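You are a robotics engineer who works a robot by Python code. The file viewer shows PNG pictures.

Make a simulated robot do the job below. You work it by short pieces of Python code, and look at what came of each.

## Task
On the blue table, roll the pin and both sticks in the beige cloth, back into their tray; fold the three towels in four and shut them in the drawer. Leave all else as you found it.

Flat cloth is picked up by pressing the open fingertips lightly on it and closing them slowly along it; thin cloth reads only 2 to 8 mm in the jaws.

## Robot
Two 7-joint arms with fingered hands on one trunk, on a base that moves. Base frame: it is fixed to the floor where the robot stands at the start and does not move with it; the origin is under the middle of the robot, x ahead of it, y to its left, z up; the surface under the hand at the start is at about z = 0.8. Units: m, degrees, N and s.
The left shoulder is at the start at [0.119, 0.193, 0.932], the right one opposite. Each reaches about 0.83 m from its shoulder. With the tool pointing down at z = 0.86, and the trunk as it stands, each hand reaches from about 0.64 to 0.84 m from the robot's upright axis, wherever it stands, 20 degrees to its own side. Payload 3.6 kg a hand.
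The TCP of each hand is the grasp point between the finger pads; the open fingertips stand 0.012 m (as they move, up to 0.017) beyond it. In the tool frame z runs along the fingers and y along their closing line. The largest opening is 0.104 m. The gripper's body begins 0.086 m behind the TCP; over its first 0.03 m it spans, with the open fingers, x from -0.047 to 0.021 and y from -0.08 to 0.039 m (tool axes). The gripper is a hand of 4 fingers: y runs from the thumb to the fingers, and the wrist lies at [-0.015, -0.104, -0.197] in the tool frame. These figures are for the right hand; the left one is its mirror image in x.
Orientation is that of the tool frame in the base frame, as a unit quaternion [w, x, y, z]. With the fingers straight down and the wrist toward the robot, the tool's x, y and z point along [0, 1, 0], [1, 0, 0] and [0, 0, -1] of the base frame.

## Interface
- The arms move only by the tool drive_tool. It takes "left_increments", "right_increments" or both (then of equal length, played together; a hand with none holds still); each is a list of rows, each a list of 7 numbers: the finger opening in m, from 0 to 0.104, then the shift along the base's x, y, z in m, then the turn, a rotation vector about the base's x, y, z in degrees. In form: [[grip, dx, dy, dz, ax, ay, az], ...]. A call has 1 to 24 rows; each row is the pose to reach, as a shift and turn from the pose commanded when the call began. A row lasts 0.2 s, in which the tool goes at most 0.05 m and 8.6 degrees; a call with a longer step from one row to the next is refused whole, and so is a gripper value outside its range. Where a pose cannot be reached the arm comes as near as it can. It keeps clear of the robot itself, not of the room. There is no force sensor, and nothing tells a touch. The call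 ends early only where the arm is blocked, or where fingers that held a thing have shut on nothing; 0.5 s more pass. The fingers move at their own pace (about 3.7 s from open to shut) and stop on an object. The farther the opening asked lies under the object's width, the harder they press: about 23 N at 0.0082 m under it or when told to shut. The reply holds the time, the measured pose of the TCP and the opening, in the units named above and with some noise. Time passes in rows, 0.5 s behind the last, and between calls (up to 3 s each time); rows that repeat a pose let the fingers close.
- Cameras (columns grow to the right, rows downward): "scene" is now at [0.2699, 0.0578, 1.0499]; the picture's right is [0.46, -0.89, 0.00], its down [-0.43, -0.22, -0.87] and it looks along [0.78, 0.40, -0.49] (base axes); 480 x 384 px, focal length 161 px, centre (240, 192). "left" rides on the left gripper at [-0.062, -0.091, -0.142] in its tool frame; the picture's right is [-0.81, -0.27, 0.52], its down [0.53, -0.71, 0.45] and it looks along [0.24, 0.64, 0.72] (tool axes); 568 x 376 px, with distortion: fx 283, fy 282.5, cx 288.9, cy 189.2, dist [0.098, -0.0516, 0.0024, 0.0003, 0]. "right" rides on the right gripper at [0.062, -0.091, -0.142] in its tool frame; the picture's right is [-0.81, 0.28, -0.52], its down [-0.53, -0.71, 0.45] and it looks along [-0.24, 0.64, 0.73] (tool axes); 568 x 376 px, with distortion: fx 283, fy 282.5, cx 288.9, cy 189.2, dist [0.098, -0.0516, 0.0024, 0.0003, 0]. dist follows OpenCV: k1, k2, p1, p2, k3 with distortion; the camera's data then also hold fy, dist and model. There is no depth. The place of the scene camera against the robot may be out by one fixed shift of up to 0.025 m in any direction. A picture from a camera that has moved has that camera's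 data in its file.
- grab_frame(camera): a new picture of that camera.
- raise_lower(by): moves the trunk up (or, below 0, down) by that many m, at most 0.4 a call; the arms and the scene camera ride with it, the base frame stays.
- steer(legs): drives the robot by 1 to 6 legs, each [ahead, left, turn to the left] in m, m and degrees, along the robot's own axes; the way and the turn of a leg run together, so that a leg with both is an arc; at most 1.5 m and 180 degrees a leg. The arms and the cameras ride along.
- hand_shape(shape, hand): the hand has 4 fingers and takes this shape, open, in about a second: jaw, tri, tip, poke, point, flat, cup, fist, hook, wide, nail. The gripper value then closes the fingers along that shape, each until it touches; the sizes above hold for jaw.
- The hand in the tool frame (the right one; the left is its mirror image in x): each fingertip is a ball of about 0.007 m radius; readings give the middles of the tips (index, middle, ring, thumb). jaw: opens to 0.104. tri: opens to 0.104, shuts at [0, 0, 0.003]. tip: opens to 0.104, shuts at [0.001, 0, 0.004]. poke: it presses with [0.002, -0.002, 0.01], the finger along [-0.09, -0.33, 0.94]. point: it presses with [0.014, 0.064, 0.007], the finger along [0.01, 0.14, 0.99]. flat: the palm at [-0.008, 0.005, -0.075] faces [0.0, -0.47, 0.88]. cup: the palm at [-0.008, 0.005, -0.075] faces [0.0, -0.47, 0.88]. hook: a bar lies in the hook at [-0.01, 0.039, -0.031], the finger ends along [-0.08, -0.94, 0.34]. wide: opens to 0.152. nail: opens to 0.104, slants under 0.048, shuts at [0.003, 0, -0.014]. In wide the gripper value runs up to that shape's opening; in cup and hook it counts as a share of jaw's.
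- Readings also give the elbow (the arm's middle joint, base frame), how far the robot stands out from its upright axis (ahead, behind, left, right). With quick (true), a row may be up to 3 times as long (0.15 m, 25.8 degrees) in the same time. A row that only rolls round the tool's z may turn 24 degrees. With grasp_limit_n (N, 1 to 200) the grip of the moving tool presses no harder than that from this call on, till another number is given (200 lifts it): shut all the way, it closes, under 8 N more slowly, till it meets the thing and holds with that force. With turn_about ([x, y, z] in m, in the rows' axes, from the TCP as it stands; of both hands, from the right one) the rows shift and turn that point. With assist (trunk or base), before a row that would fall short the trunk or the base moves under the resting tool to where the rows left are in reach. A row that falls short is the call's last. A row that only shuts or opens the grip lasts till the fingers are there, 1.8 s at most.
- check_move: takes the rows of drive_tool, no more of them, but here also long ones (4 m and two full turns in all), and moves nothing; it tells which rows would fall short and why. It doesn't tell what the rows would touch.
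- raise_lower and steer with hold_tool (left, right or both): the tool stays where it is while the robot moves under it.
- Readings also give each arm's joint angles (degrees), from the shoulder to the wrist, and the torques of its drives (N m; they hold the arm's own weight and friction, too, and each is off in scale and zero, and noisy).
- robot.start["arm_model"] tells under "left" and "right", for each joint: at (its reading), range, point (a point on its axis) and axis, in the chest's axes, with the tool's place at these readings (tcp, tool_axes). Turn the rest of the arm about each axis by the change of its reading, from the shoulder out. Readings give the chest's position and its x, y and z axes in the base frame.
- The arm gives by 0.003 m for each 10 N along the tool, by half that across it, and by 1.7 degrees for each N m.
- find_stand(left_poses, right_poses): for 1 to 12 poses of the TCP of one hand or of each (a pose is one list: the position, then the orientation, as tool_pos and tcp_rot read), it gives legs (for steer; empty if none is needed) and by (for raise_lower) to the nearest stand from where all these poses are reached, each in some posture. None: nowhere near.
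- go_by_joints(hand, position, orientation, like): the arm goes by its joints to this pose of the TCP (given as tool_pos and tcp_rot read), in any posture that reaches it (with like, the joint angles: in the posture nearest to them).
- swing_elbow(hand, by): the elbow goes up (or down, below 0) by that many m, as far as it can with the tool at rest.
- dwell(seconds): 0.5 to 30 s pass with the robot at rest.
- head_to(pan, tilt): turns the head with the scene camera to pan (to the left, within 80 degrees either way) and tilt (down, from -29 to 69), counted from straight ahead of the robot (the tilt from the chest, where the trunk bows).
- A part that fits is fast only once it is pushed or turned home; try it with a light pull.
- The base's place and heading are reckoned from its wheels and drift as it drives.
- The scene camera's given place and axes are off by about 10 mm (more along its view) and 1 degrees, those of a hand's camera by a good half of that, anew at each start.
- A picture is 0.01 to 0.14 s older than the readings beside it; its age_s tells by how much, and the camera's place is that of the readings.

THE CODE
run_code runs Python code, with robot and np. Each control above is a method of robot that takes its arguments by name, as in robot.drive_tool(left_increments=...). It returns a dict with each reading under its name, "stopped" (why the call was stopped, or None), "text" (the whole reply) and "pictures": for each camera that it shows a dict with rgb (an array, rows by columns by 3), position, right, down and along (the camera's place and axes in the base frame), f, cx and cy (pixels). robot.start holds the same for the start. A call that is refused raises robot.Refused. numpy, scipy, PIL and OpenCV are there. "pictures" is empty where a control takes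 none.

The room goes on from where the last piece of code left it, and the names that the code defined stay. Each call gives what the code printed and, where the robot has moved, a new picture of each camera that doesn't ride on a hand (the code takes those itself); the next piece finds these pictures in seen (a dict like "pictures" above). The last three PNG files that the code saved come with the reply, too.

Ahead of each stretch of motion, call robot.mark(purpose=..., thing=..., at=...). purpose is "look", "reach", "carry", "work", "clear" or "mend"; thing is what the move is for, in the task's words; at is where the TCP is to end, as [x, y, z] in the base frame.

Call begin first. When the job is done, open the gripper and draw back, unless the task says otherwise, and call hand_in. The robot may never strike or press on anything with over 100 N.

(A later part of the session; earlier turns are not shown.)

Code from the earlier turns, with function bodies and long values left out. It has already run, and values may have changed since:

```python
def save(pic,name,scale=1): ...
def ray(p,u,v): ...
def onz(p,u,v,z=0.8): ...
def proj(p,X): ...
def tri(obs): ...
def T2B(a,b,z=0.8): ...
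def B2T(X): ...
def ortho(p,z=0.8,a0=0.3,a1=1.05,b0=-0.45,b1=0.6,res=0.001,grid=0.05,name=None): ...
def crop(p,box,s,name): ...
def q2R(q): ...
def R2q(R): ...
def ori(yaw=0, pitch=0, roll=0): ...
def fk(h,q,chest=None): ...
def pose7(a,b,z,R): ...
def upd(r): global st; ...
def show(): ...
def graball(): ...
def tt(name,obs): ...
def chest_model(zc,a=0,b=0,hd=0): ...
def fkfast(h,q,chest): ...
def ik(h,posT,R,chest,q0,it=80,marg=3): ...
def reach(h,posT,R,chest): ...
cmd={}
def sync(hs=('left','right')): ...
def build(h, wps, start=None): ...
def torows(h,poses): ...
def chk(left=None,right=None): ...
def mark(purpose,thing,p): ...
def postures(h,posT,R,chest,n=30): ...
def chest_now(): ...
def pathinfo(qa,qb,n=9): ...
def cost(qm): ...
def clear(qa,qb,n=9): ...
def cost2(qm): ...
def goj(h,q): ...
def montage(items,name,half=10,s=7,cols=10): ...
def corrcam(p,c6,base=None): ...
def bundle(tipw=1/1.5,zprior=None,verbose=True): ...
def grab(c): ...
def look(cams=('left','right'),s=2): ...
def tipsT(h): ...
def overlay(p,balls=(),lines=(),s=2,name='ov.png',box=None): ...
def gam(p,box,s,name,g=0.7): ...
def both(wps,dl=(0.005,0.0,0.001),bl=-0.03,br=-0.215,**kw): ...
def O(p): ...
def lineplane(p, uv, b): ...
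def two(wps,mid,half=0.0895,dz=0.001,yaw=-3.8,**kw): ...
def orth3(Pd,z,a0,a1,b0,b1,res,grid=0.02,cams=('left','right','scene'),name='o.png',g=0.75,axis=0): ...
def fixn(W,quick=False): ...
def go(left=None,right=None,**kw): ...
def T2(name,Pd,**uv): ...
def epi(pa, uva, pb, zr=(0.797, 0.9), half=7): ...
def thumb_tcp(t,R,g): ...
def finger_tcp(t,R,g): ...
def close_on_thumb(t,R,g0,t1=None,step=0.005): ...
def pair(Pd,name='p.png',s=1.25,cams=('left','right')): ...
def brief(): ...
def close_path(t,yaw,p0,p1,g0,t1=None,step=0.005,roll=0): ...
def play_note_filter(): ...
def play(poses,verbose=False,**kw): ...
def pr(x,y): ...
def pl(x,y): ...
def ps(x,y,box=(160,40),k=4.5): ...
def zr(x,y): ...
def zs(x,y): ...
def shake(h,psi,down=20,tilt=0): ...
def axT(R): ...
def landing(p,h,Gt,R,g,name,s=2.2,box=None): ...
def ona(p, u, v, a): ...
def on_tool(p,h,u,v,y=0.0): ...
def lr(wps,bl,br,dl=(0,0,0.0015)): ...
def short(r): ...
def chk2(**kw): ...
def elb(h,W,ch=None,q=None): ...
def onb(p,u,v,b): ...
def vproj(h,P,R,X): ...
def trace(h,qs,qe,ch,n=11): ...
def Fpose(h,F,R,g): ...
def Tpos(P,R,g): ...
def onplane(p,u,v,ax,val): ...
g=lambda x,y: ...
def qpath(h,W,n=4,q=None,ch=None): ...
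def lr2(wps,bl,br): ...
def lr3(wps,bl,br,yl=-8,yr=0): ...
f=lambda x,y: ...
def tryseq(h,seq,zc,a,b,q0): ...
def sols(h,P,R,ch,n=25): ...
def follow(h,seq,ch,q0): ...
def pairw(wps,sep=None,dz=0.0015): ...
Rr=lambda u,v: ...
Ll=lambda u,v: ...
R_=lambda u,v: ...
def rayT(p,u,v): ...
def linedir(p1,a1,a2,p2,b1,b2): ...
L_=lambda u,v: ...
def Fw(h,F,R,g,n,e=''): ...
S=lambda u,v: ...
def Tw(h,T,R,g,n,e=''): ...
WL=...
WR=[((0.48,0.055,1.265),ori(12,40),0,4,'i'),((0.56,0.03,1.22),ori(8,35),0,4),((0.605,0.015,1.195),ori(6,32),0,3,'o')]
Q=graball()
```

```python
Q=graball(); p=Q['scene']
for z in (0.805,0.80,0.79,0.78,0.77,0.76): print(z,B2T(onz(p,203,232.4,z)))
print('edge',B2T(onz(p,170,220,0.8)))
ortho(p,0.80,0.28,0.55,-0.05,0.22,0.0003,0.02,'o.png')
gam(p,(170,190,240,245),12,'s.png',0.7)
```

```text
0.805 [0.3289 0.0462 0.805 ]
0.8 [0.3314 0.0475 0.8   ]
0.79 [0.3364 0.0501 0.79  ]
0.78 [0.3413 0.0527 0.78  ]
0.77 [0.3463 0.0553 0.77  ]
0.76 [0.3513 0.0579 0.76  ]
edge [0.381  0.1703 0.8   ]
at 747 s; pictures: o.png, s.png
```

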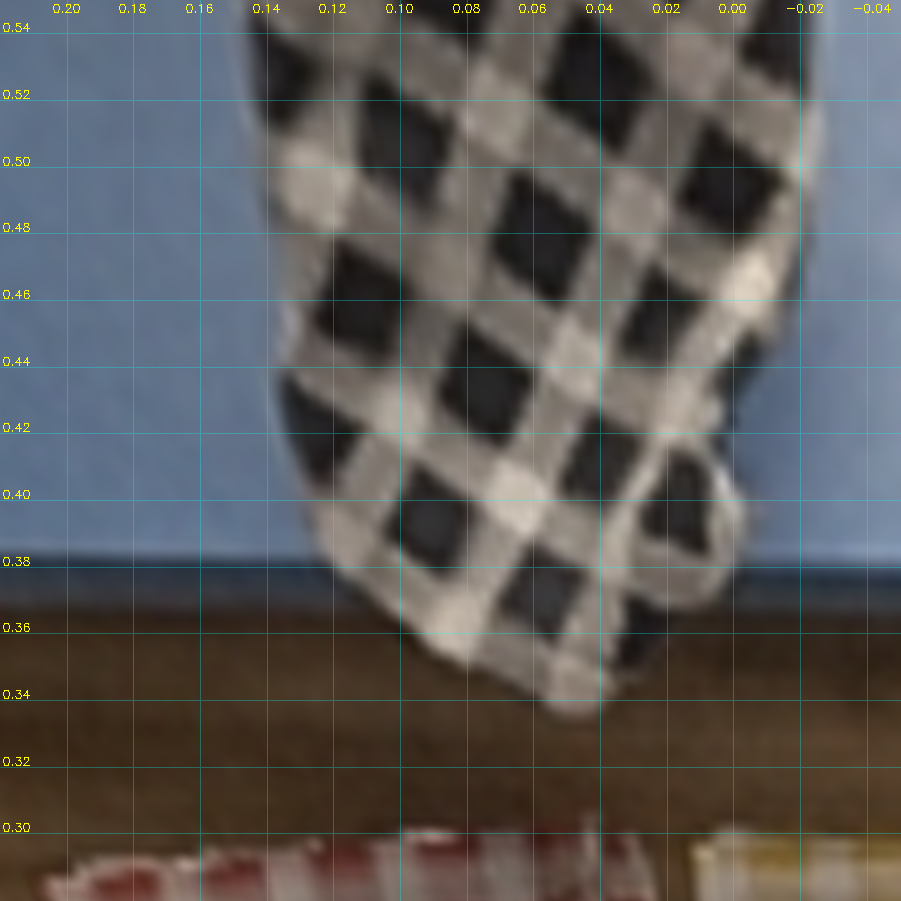

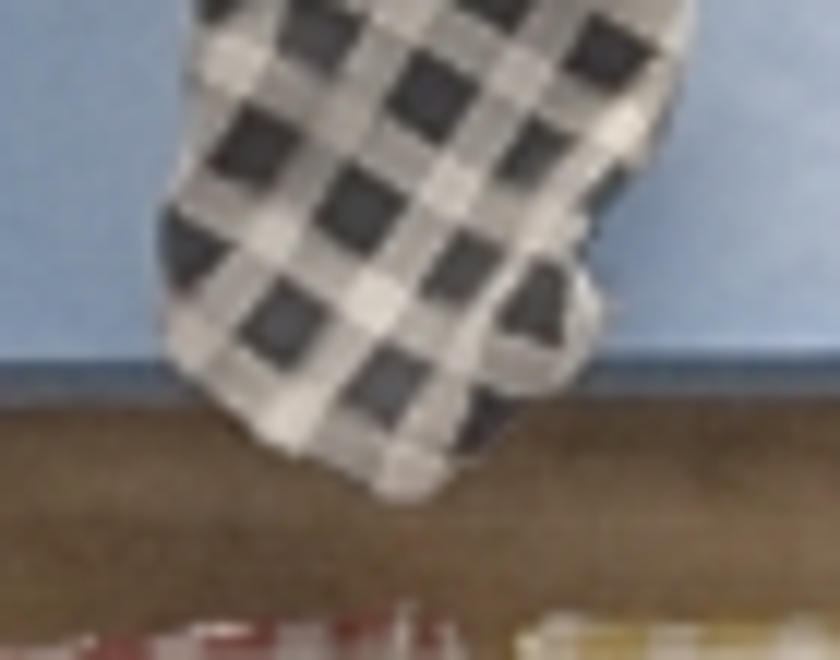

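```python
RL=ori(10,50)
WL=[Fw('left',(0.345,0.16,0.905),RL,0.05,4,'i'),Fw('left',(0.345,0.06,0.865),RL,0.05,4,'o')]
print(elb('left',WL),chk2(left=WL))
mark('reach','black checked towel',Fpose('left',(0.381,0.05,0.8045),RL,0.04))
go(left=WL); brief(); print(tipsT('left'))
Q=graball(); gam(Q['scene'],(150,170,260,270),8,'s.png',0.7); gam(Q['left'],(0,0,568,376),2,'p.png',0.7)
```

```text
[(0.0, 0.1, 129), (0.0, -0.0, 119)] every row is in reach
left [0.3216 0.063  0.8447] gap 0.0486 err [1.  1.2 1.6] elb [-0.16  0.16  0.93]
right [0.605  0.0149 1.1966] gap 0.0 err [-0.  -0.1  1.6] elb [ 0.29 -0.27  1.23]
[[0.3454 0.0613 0.8663]
 [0.343  0.0773 0.8675]
 [0.338  0.0946 0.8708]
 [0.3023 0.0597 0.8179]]
at 750 s; pictures: scene, s.png, p.png
```

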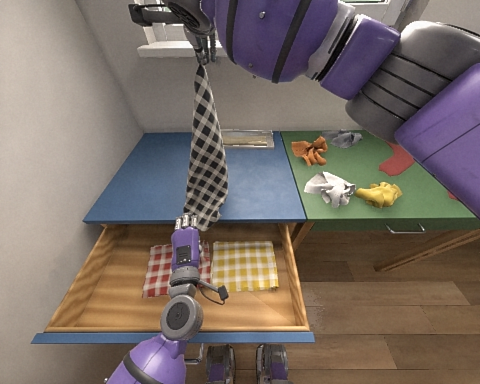

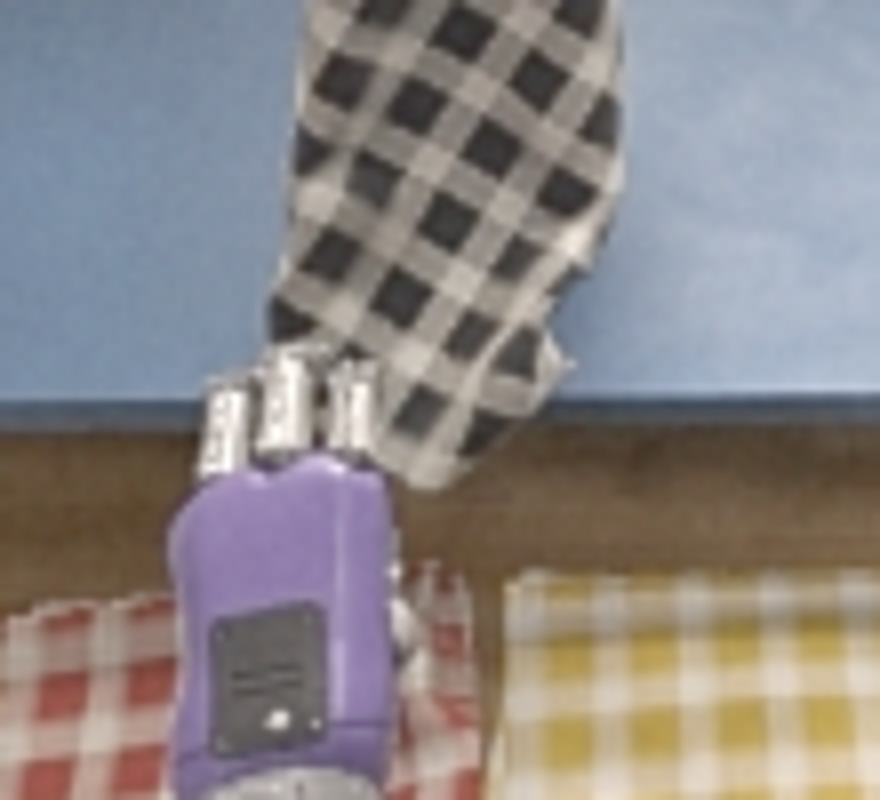

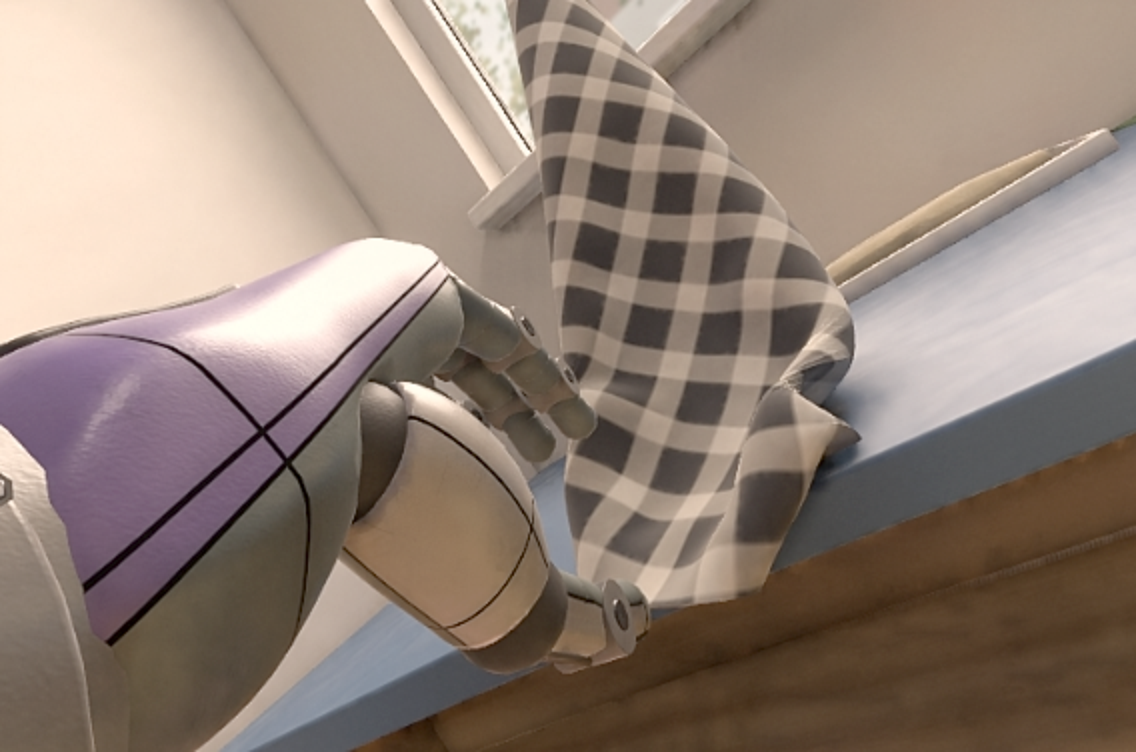

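```python
L=Q['left'];S=Q['scene']
for uv in [(205.6,230.4),(204.5,231),(206.5,229.5),(203.5,231.5)]:
    tt('D',[(L,381.5,294),(S,*uv)])
tt('blackR',[(L,384,251),(S,150+485/8,170+432/8)])
tt('black2',[(L,321,269),(S,150+420/8,170+408/8)])
tt('black3',[(L,355,240),(S,150+472/8,170+337/8)])
tt('side',[(L,430,219),(S,150+577/8,170+367/8)])
gam(L,(270,170,450,330),6,'p.png',0.7)
```

```text
D [0.3446 0.0402 0.7893] [0.0025 0.0025]
D [0.3425 0.0415 0.7902] [0.0045 0.0045]
D [0.3482 0.0396 0.7878] [0.0007 0.0007]
D [0.3408 0.0428 0.791 ] [0.0063 0.0063]
blackR [0.357  0.0239 0.809 ] [0.0002 0.0002]
black2 [0.3589 0.0598 0.8175] [0.0107 0.0107]
black3 [0.3992 0.0419 0.8132] [0.0088 0.0088]
side [ 0.3909 -0.01    0.8045] [0.0026 0.0026]
at 750 s; pictures: p.png
```

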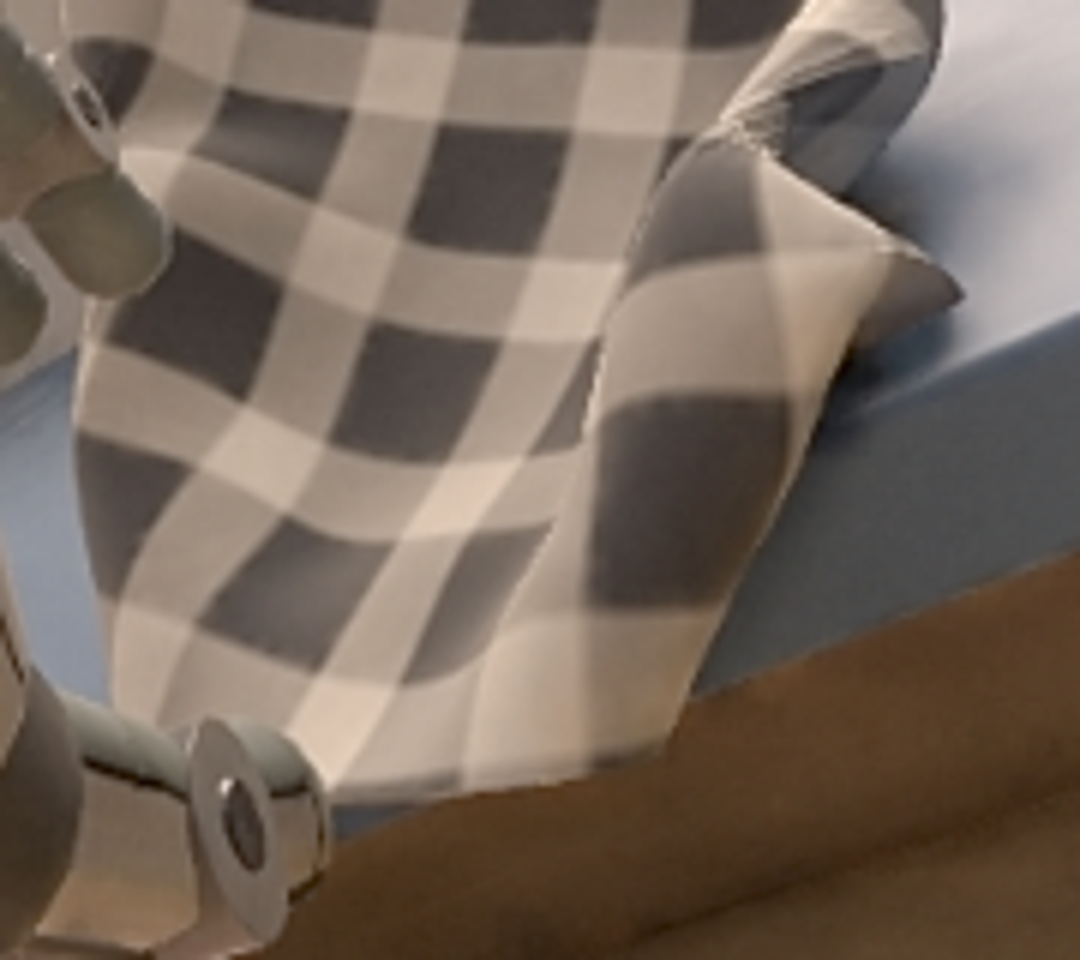

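```python
WL=[Fw('left',(0.350,0.043,0.830),RL,0.05,2,'i'),Fw('left',(0.378,0.040,0.822),RL,0.05,2),Fw('left',(0.383,0.040,0.8045),RL,0.045,3,'og')]
print(elb('left',WL))
go(left=WL,grasp_limit_n=14); brief(); print(tipsT('left'))
Q=graball(); gam(Q['scene'],(150,170,260,270),8,'s.png',0.7); gam(Q['left'],(150,80,480,376),3,'p.png',0.7)
```

```text
[(0.0, 0.15, 110), (0.0, 0.14, 106), (0.0, 0.14, 101)]
left [0.3609 0.0429 0.788 ] gap 0.0467 err [0.7 0.8 3.5] elb [-0.1   0.15  0.91]
right [0.6046 0.015  1.1966] gap 0.0 err [-0.4 -0.   1.6] elb [ 0.29 -0.27  1.22]
[[0.3853 0.041  0.8096]
 [0.3822 0.0585 0.8091]
 [0.3744 0.0732 0.8114]
 [0.344  0.0401 0.7619]]
at 752 s; pictures: scene, s.png, p.png
```

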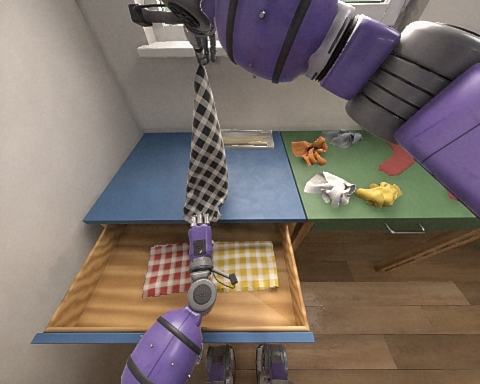

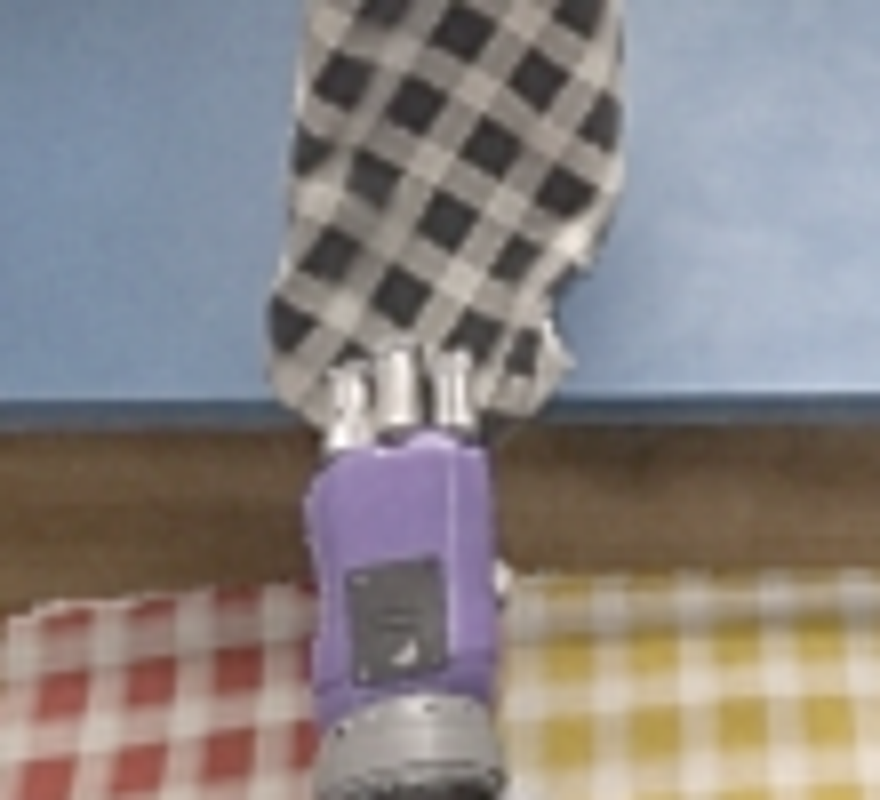

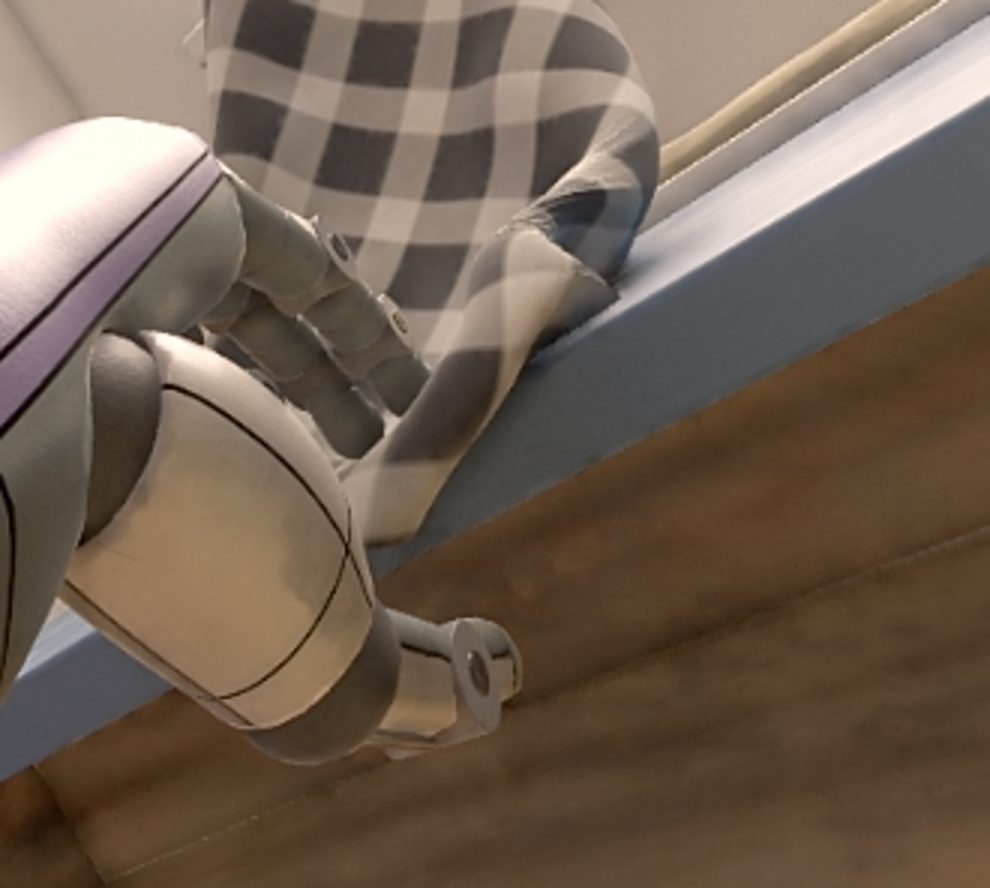

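```python
WL=[Fw('left',(0.379,0.040,0.805),RL,0.02,5,'g'),Fw('left',(0.376,0.040,0.8055),RL,0.0,5,'g'),(None,None,0.0,3)]
go(left=WL,grasp_limit_n=14); brief(); print(tipsT('left'))
Q=graball(); gam(Q['scene'],(150,170,260,270),8,'s.png',0.7); gam(Q['left'],(150,80,480,376),3,'p.png',0.7)
```

```text
left [0.3682 0.0462 0.8072] gap 0.0 err [0.7 1.6 4.5] elb [-0.1   0.16  0.91]
right [0.6047 0.015  1.1967] gap 0.0 err [-0.3 -0.   1.7] elb [ 0.29 -0.27  1.22]
[[0.3786 0.0402 0.8091]
 [0.3745 0.0592 0.8087]
 [0.3636 0.0739 0.8066]
 [0.3673 0.0452 0.7989]]
at 756 s; pictures: scene, s.png, p.png
```

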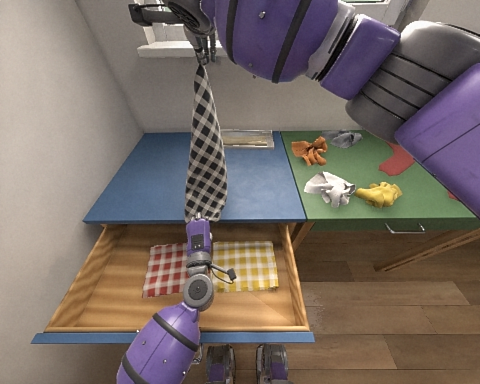

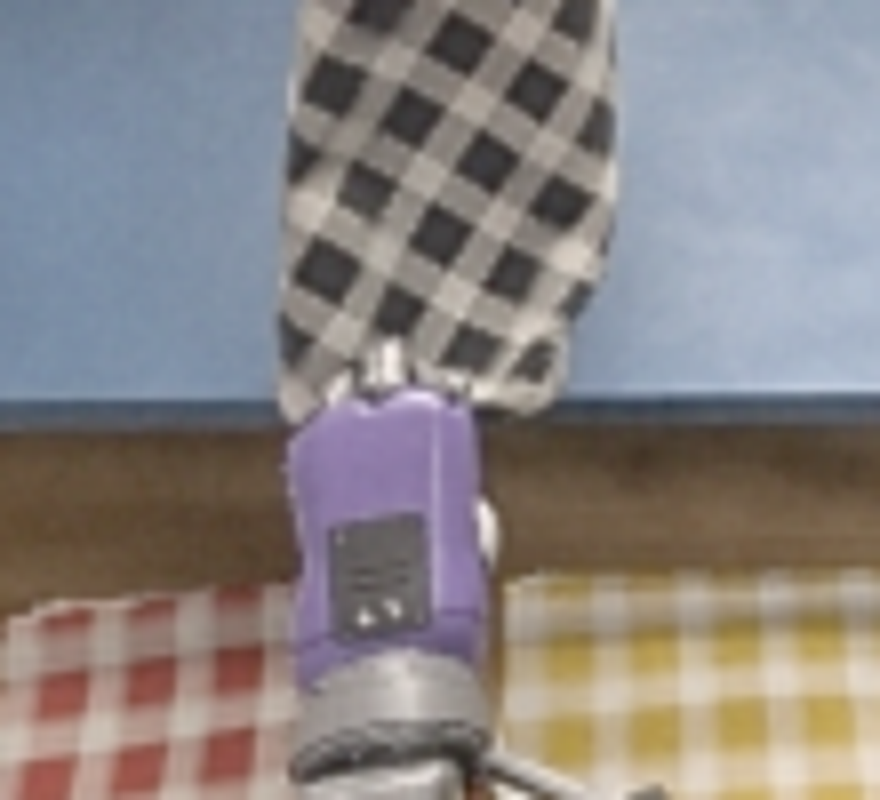

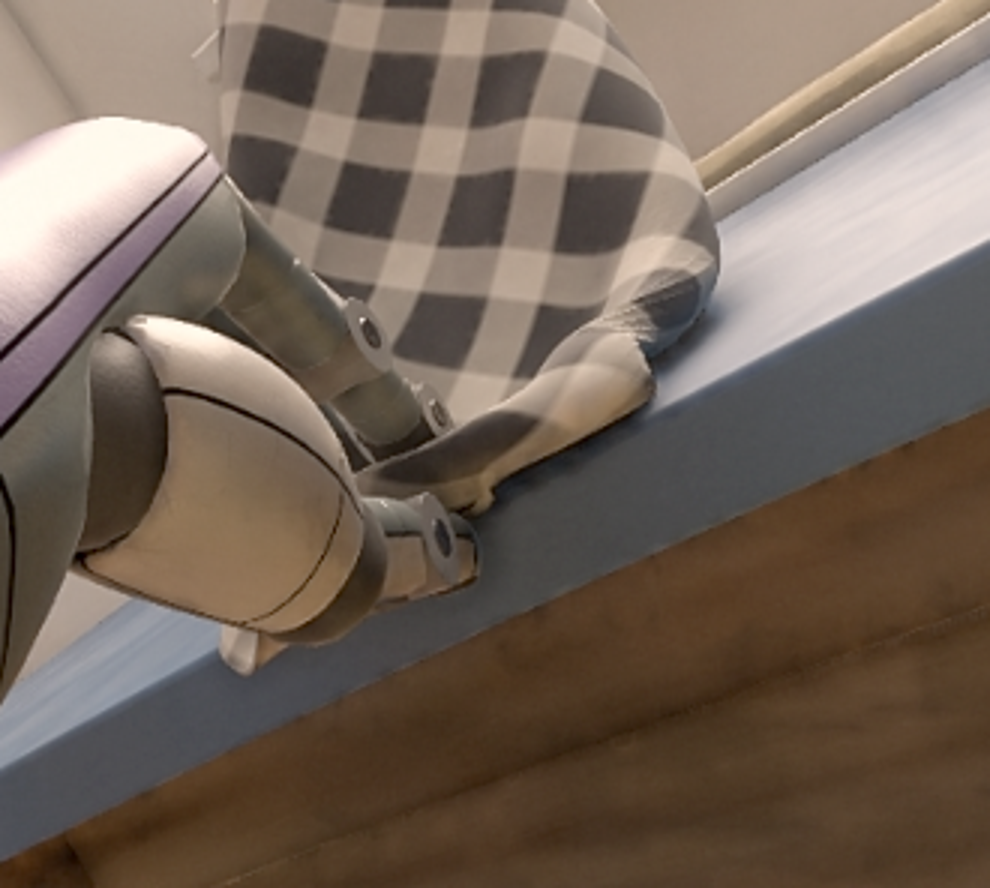

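```python
WL=[((0.375,0.06,0.87),ori(6,48),0.0,3,'i'),((0.44,0.15,1.02),ori(-12,42),0.0,5),((0.50,0.225,1.14),ori(-28,35),0.0,6,'o')]
WR=[((0.595,-0.02,1.195),ori(7,33),0.0,3,'i'),((0.55,-0.14,1.17),ori(10,34),0.0,5),((0.50,-0.25,1.14),ori(12,35),0.0,6,'o')]
print(elb('left',WL),elb('right',WR),chk2(left=WL,right=WR))
mark('work','black checked towel',(0.50,0.225,1.14))
go(left=WL,right=WR,grasp_limit_n=14); brief()
Q=graball(); gam(Q['scene'],(60,20,380,280),3,'s.png',0.7); pair(Q)
```

```text
[(0.0, 0.18, 121), (0.0, 0.38, 130), (0.0, 0.4, 101)] [(0.0, -0.31, 82), (0.0, -0.44, 108), (0.0, -0.54, 123)] every row is in reach
left [0.5012 0.2263 1.1414] gap 0.0 err [1.2 1.3 1.4] elb [0.06 0.4  1.17]
right [ 0.4998 -0.2499  1.1412] gap 0.0 err [-0.2  0.1  1.2] elb [ 0.15 -0.54  1.18]
at 760 s; pictures: scene, s.png, p.png
```

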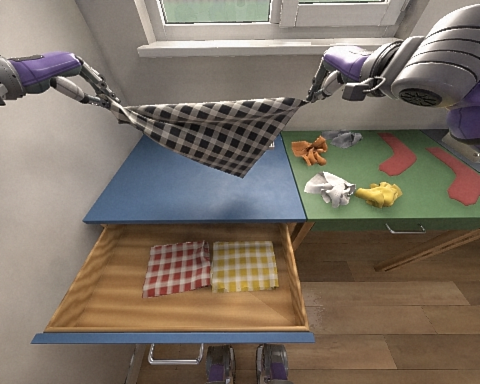

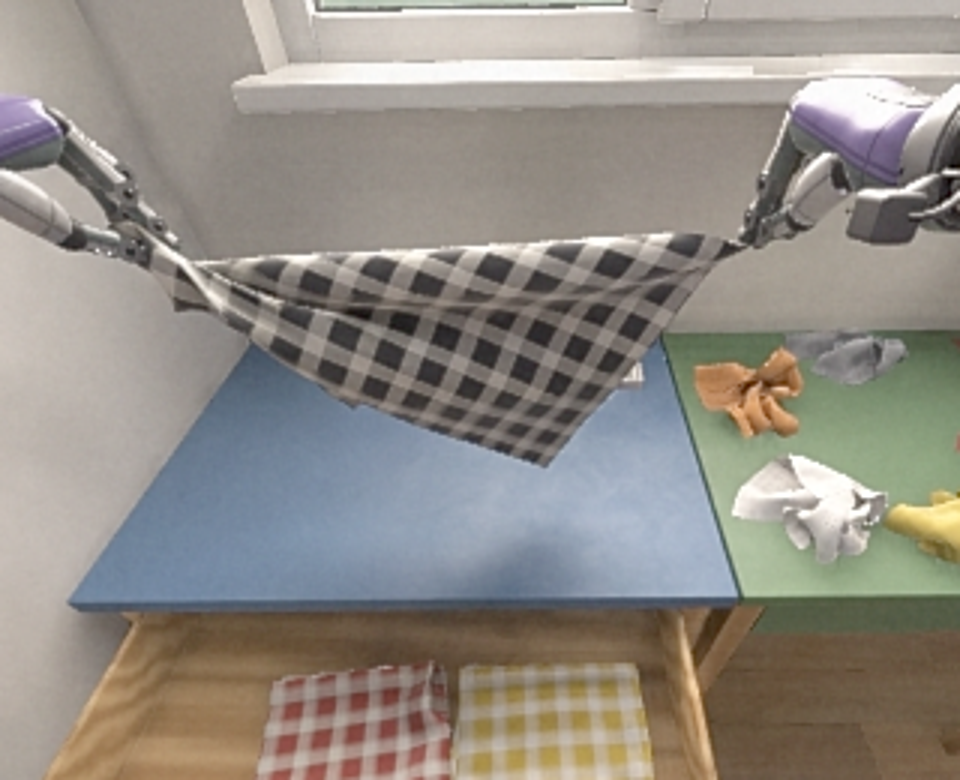

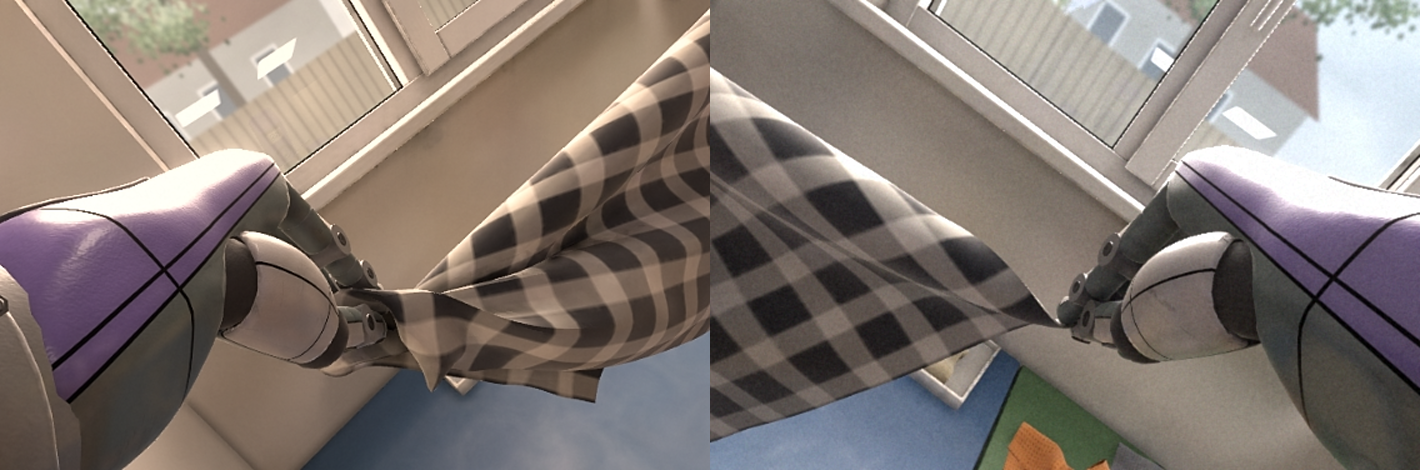

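```python
S=Q['scene']
for a in (0.46,0.48,0.50): print(ona(S,242.7,175.3,a),ona(S,178,155,a+0.03))
tt('E2',[(Q['left'],595/1.25,402/1.25),(S,178,155.3)])
WL=[((0.45,0.228,1.13),ori(-26,28),0.0,3,'i'),((0.415,0.23,1.11),ori(-25,24),0.0,2),((0.41,0.23,1.06),ori(-25,22),0.0,3,'o')]
WR=[((0.41,-0.245,1.13),ori(21,20),0.0,3,'i'),((0.345,-0.24,1.11),ori(28,11),0.0,2),((0.335,-0.238,1.05),ori(30,8),0.0,3,'o')]
print(elb('left',WL),elb('right',WR),chk2(left=WL,right=WR))
show()
```

```text
[ 0.46   -0.0873  0.9332] [0.49   0.1075 0.9947]
[ 0.48   -0.0877  0.914 ] [0.51   0.1168 0.98  ]
[ 0.5    -0.0881  0.8948] [0.53   0.1261 0.9653]
E2 [0.5345 0.1299 0.9586] [0.0019 0.0019]
[(0.0, 0.41, 111), (0.0, 0.42, 117), (0.0, 0.42, 118)] [(0.0, -0.56, 132), (0.0, -0.57, 139), (0.001, -0.57, 141)] every row is in reach
left pos [0.5012 0.2263 1.1414] ypr [-27.8  34.9  -0.3] gap 0.0 elbow [0.062  0.4003 1.167 ] q [75.0, 75.2, -37.0, 101.1, 96.3, -34.9, -12.8]
right pos [ 0.4998 -0.2499  1.1412] ypr [12.1 35.   0.1] gap 0.0 elbow [ 0.1521 -0.5399  1.176 ] q [98.9, 60.7, -65.3, 124.0, 31.4, -58.5, 60.9]
robot [-0.0828 -0.0925] 0.6 chest [-0.0423 -0.0897  1.2189] bow 24.3 travel [-0.441, 0.095] out [0.62, 0.26, 0.56, 0.52] head [0.0, 50.0] t 759.3 stopped None
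at 763 s; pictures: scene
```

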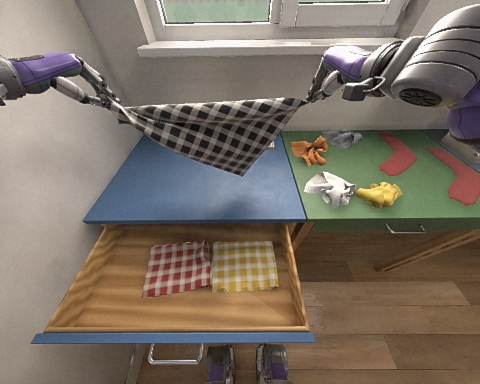

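```python
mark('work','black checked towel',(0.335,-0.24,1.025))
r=upd(robot.swing_elbow(hand='left',by=-0.15)); brief()
WL=[((0.45,0.228,1.125),ori(-26,28),0.0,3,'i'),((0.415,0.228,1.10),ori(-25,24),0.0,2),((0.41,0.228,1.04),ori(-25,22),0.0,3,'o')]
WR=[((0.41,-0.245,1.125),ori(21,20),0.0,3,'i'),((0.34,-0.24,1.10),ori(28,11),0.0,2),((0.33,-0.24,1.025),ori(30,8),0.0,3,'o')]
print(elb('left',WL),elb('right',WR),chk2(left=WL,right=WR))
go(left=WL,right=WR,grasp_limit_n=14); brief()
Q=graball(); gam(Q['scene'],(60,60,380,320),3,'s.png',0.7); pair(Q)
```

```text
left [0.5014 0.2258 1.1415] gap 0.0 err [1.4 0.8 1.5] elb [0.16 0.27 1.02]
right [ 0.5002 -0.2499  1.1416] gap 0.0 err [0.2 0.1 1.6] elb [ 0.15 -0.54  1.18]
[(0.0, 0.29, 111), (0.0, 0.29, 118), (0.0, 0.28, 118)] [(0.0, -0.56, 133), (0.0, -0.57, 141), (0.005, -0.57, 141)] every row is in reach
left [0.411  0.2292 1.0412] gap 0.0 err [1.  1.2 1.2] elb [0.07 0.28 0.97]
right [ 0.3304 -0.2399  1.0266] gap 0.0 err [0.4 0.1 1.6] elb [ 0.09 -0.57  1.18]
at 768 s; pictures: scene, s.png, p.png
```

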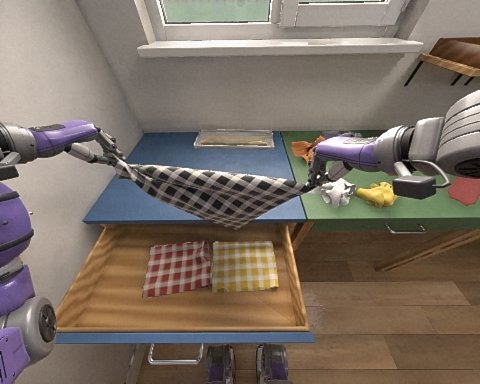

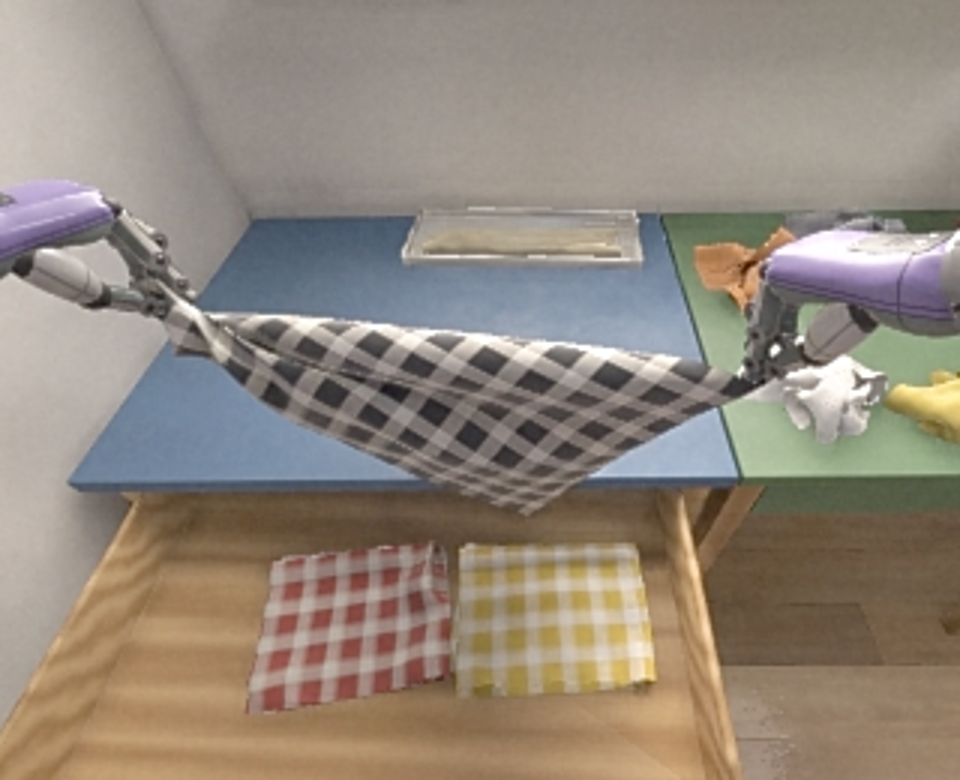

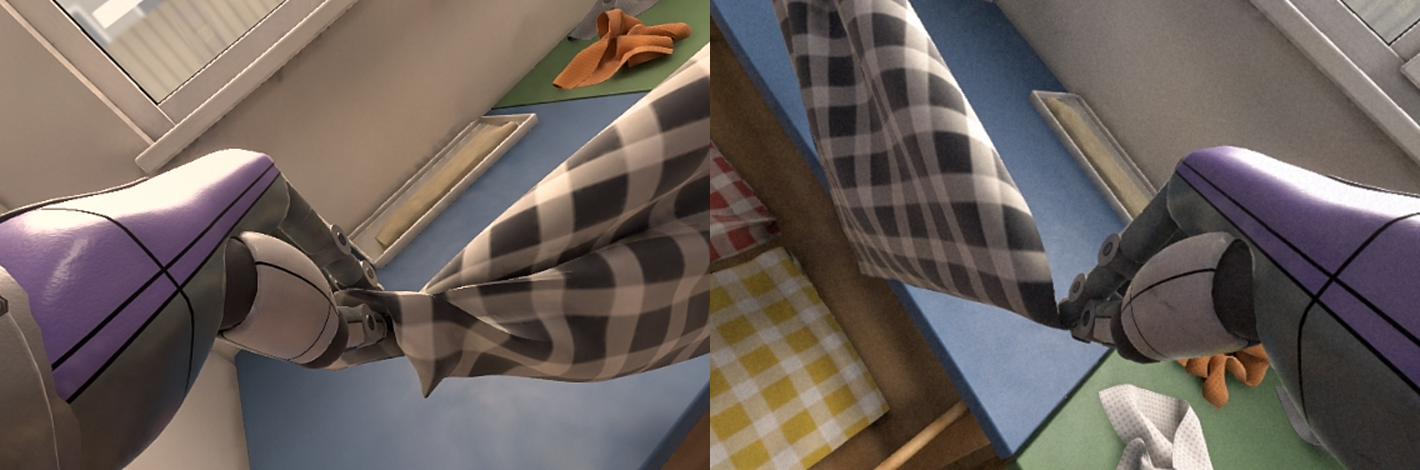

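```python
C=tt('C',[(Q['right'],(861-710)/1.25,273/1.25),(Q['scene'],60+529/3,60+517/3)])
pl,pr=cmd['left'][0],cmd['right'][0]
dl,dr=np.linalg.norm(C-pl),np.linalg.norm(C-pr); print(dl,dr)
for L_,R_ in [((0.57,0.228,0.885),(0.578,-0.24,0.845)),((0.56,0.228,0.885),(0.57,-0.245,0.845))]:
    L_,R_=np.array(L_),np.array(R_)
    from scipy.optimize import least_squares
    s=least_squares(lambda x:[np.linalg.norm(np.r_[x,0.80]-L_)-dl,np.linalg.norm(np.r_[x,0.80]-R_)-dr],[0.35,-0.08]); print(s.x)
```

```text
C [ 0.3654 -0.0592  0.7447] [0.0081 0.0081]
0.4142970127839649 0.33539813399597745
[ 0.2933 -0.0684]
[ 0.2866 -0.0714]
at 768 s; pictures: none, as the robot has not moved
```

```python
WL=[((0.47,0.228,1.01),ori(-23,24),0.0,3,'i'),((0.535,0.228,0.945),ori(-20,27),0.0,3),((0.575,0.228,0.885),ori(-18,28),0.0,3,'o')]
WR=[((0.43,-0.24,0.995),ori(26,12),0.0,3,'i'),((0.53,-0.24,0.915),ori(20,18),0.0,3),((0.588,-0.24,0.845),ori(16,22),0.0,3,'o')]
print(elb('left',WL),elb('right',WR),chk2(left=WL,right=WR))
mark('work','black checked towel',(0.588,-0.24,0.845))
go(left=WL,right=WR,grasp_limit_n=14); brief()
Q=graball(); gam(Q['scene'],(90,110,330,270),4,'s.png',0.7); ortho(Q['scene'],0.80,0.28,0.68,-0.32,0.32,0.0006,0.05,'o.png'); pair(Q)
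```

```text
[(0.0, 0.26, 107), (0.0, 0.23, 90), (0.0, 0.21, 74)] [(0.0, -0.55, 123), (0.0, -0.5, 99), (0.0, -0.45, 78)] every row is in reach
left [0.5764 0.229  0.8862] gap 0.0 err [1.4 1.  1.2] elb [0.13 0.21 0.96]
right [ 0.5882 -0.2391  0.8465] gap 0.0 err [0.2 0.9 1.5] elb [ 0.19 -0.45  1.06]
at 771 s; pictures: scene, s.png, o.png, p.png
```

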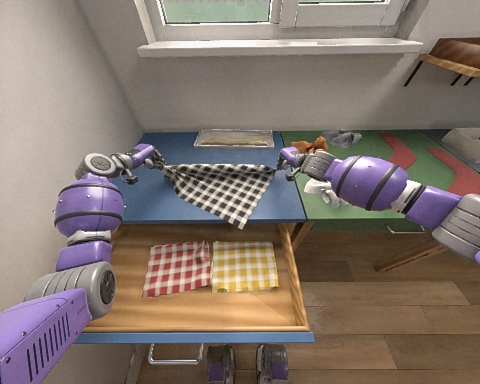

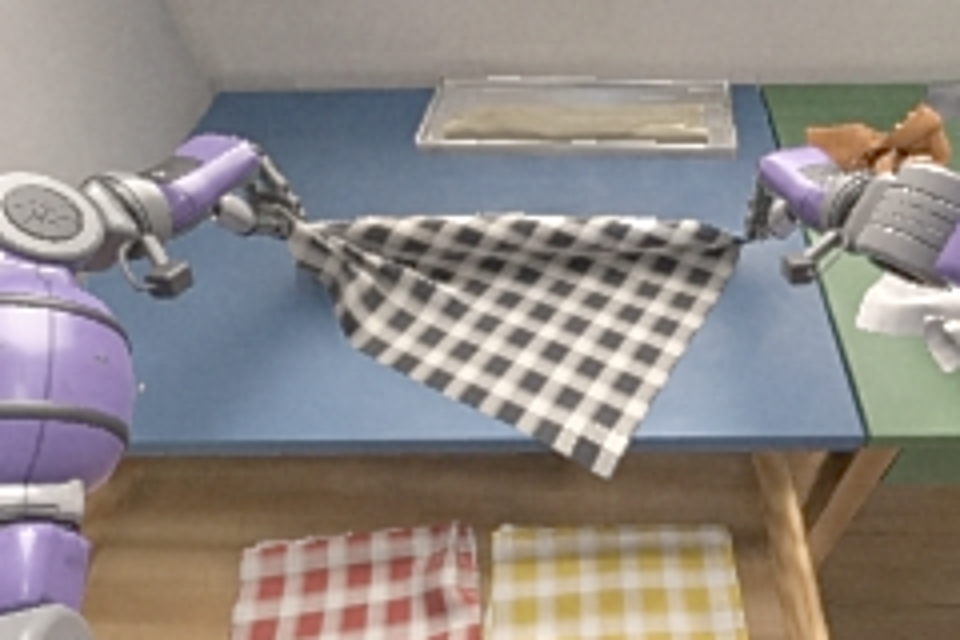

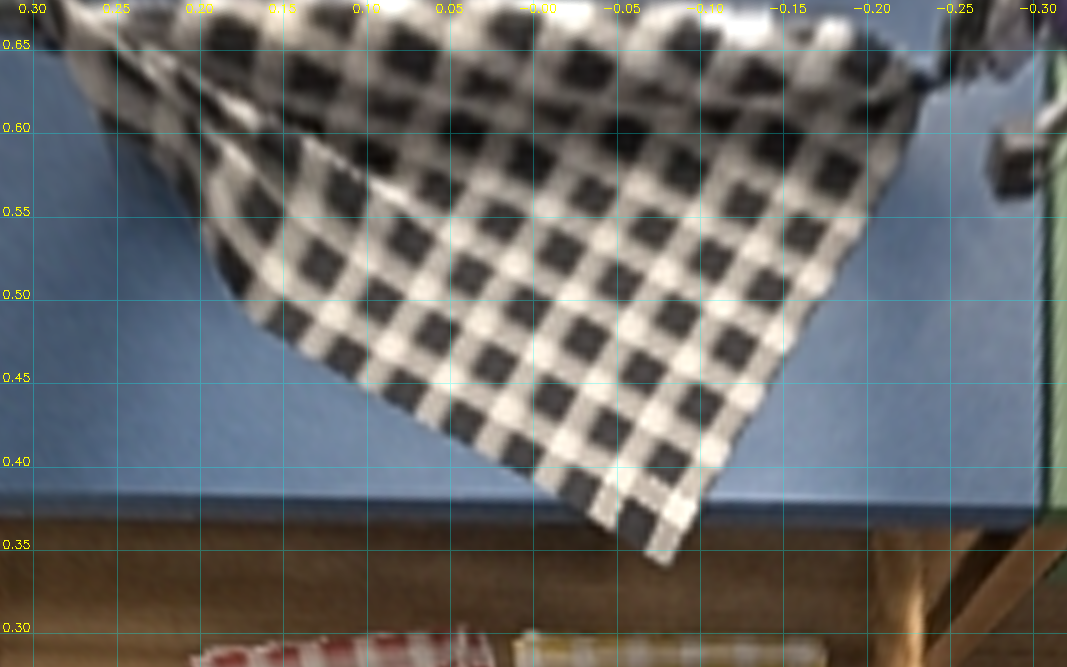

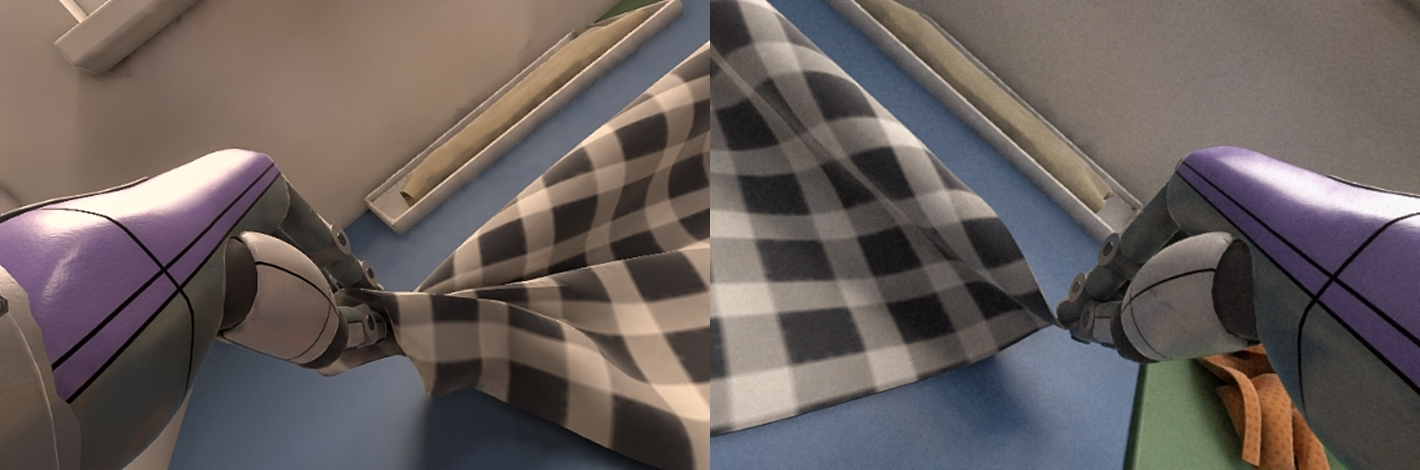

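```python
RR=ori(8,50)
WR=[((0.59,-0.243,0.842),ori(16,22),0.025,4),((0.585,-0.265,0.875),ori(15,25),0.05,3,'i')]
mark('clear','black checked towel',(0.585,-0.265,0.875))
W2=[((0.46,-0.20,0.91),ori(12,40),0.05,4),Fw('right',(0.35,-0.068,0.865),RR,0.05,5,'o')]
print(elb('right',WR+W2),chk2(right=WR+W2))
go(right=WR); brief()
Q=graball(); gam(Q['scene'],(90,110,330,270),4,'s.png',0.7); pair(Q)
```

```text
[(0.0, -0.45, 77), (0.0, -0.48, 83), (0.0, -0.49, 118), (0.0, -0.39, 112)] every row is in reach
left [0.576  0.229  0.8864] gap 0.0 err [1.  1.  1.4] elb [0.13 0.21 0.96]
right [ 0.5848 -0.2648  0.8763] gap 0.049 err [-0.2  0.2  1.3] elb [ 0.18 -0.48  1.07]
at 774 s; pictures: scene, s.png, p.png
```

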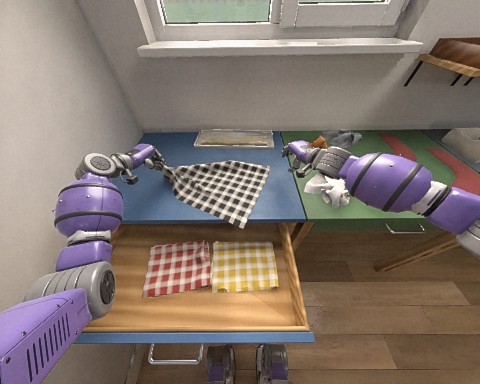

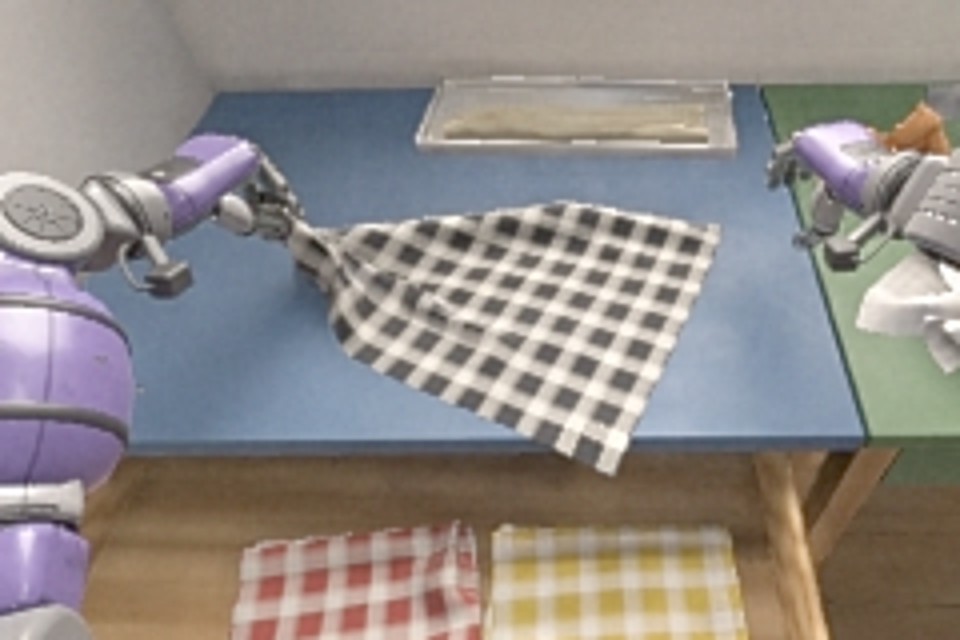

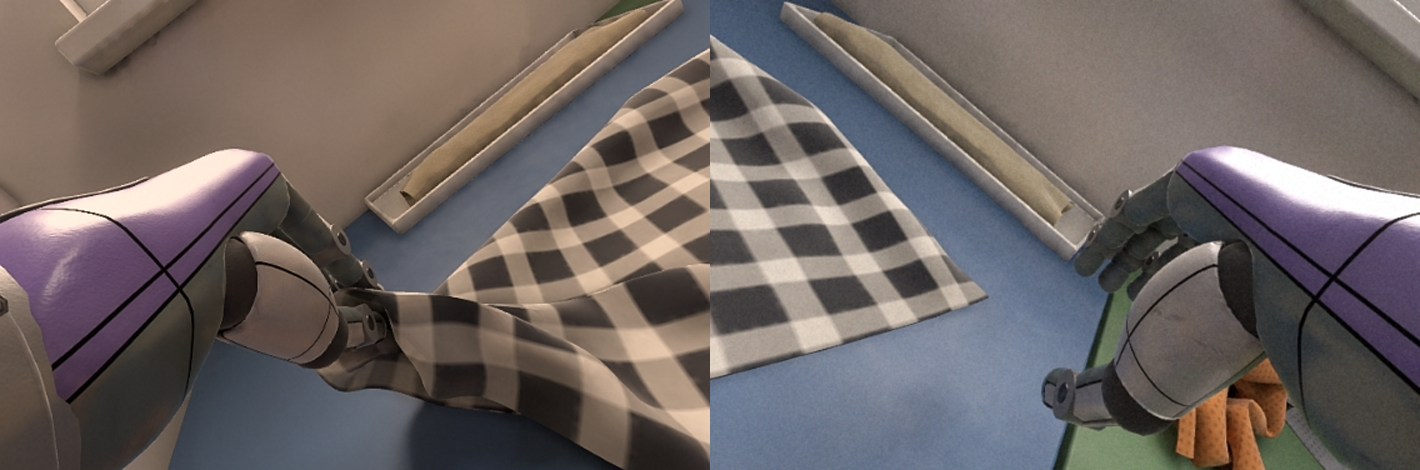

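```python
print(B2T(onz(Q['scene'],90+613/4,110+474/4,0.797)))
mark('reach','black checked towel',Fpose('right',(0.381,-0.068,0.8045),RR,0.04))
W2=[((0.45,-0.20,0.905),ori(12,40),0.05,4),Fw('right',(0.355,-0.10,0.885),RR,0.05,4),Fw('right',(0.345,-0.07,0.852),RR,0.05,2,'o')]
go(right=W2); brief(); print(tipsT('right'))
Q=graball(); gam(Q['scene'],(190,170,300,270),8,'s.png',0.7); gam(Q['right'],(0,0,568,376),2,'p.png',0.7)
```

```text
[ 0.3443 -0.0861  0.797 ]
left [0.5759 0.2293 0.8864] gap 0.0 err [0.9 1.3 1.4] elb [0.13 0.21 0.96]
right [ 0.3219 -0.079   0.8315] gap 0.0493 err [-0.6  0.2  1.4] elb [-0.   -0.39  0.92]
[[ 0.3437 -0.0692  0.8541]
 [ 0.3469 -0.0868  0.8533]
 [ 0.3466 -0.1041  0.8564]
 [ 0.3037 -0.0819  0.8041]]
at 776 s; pictures: scene, s.png, p.png
```

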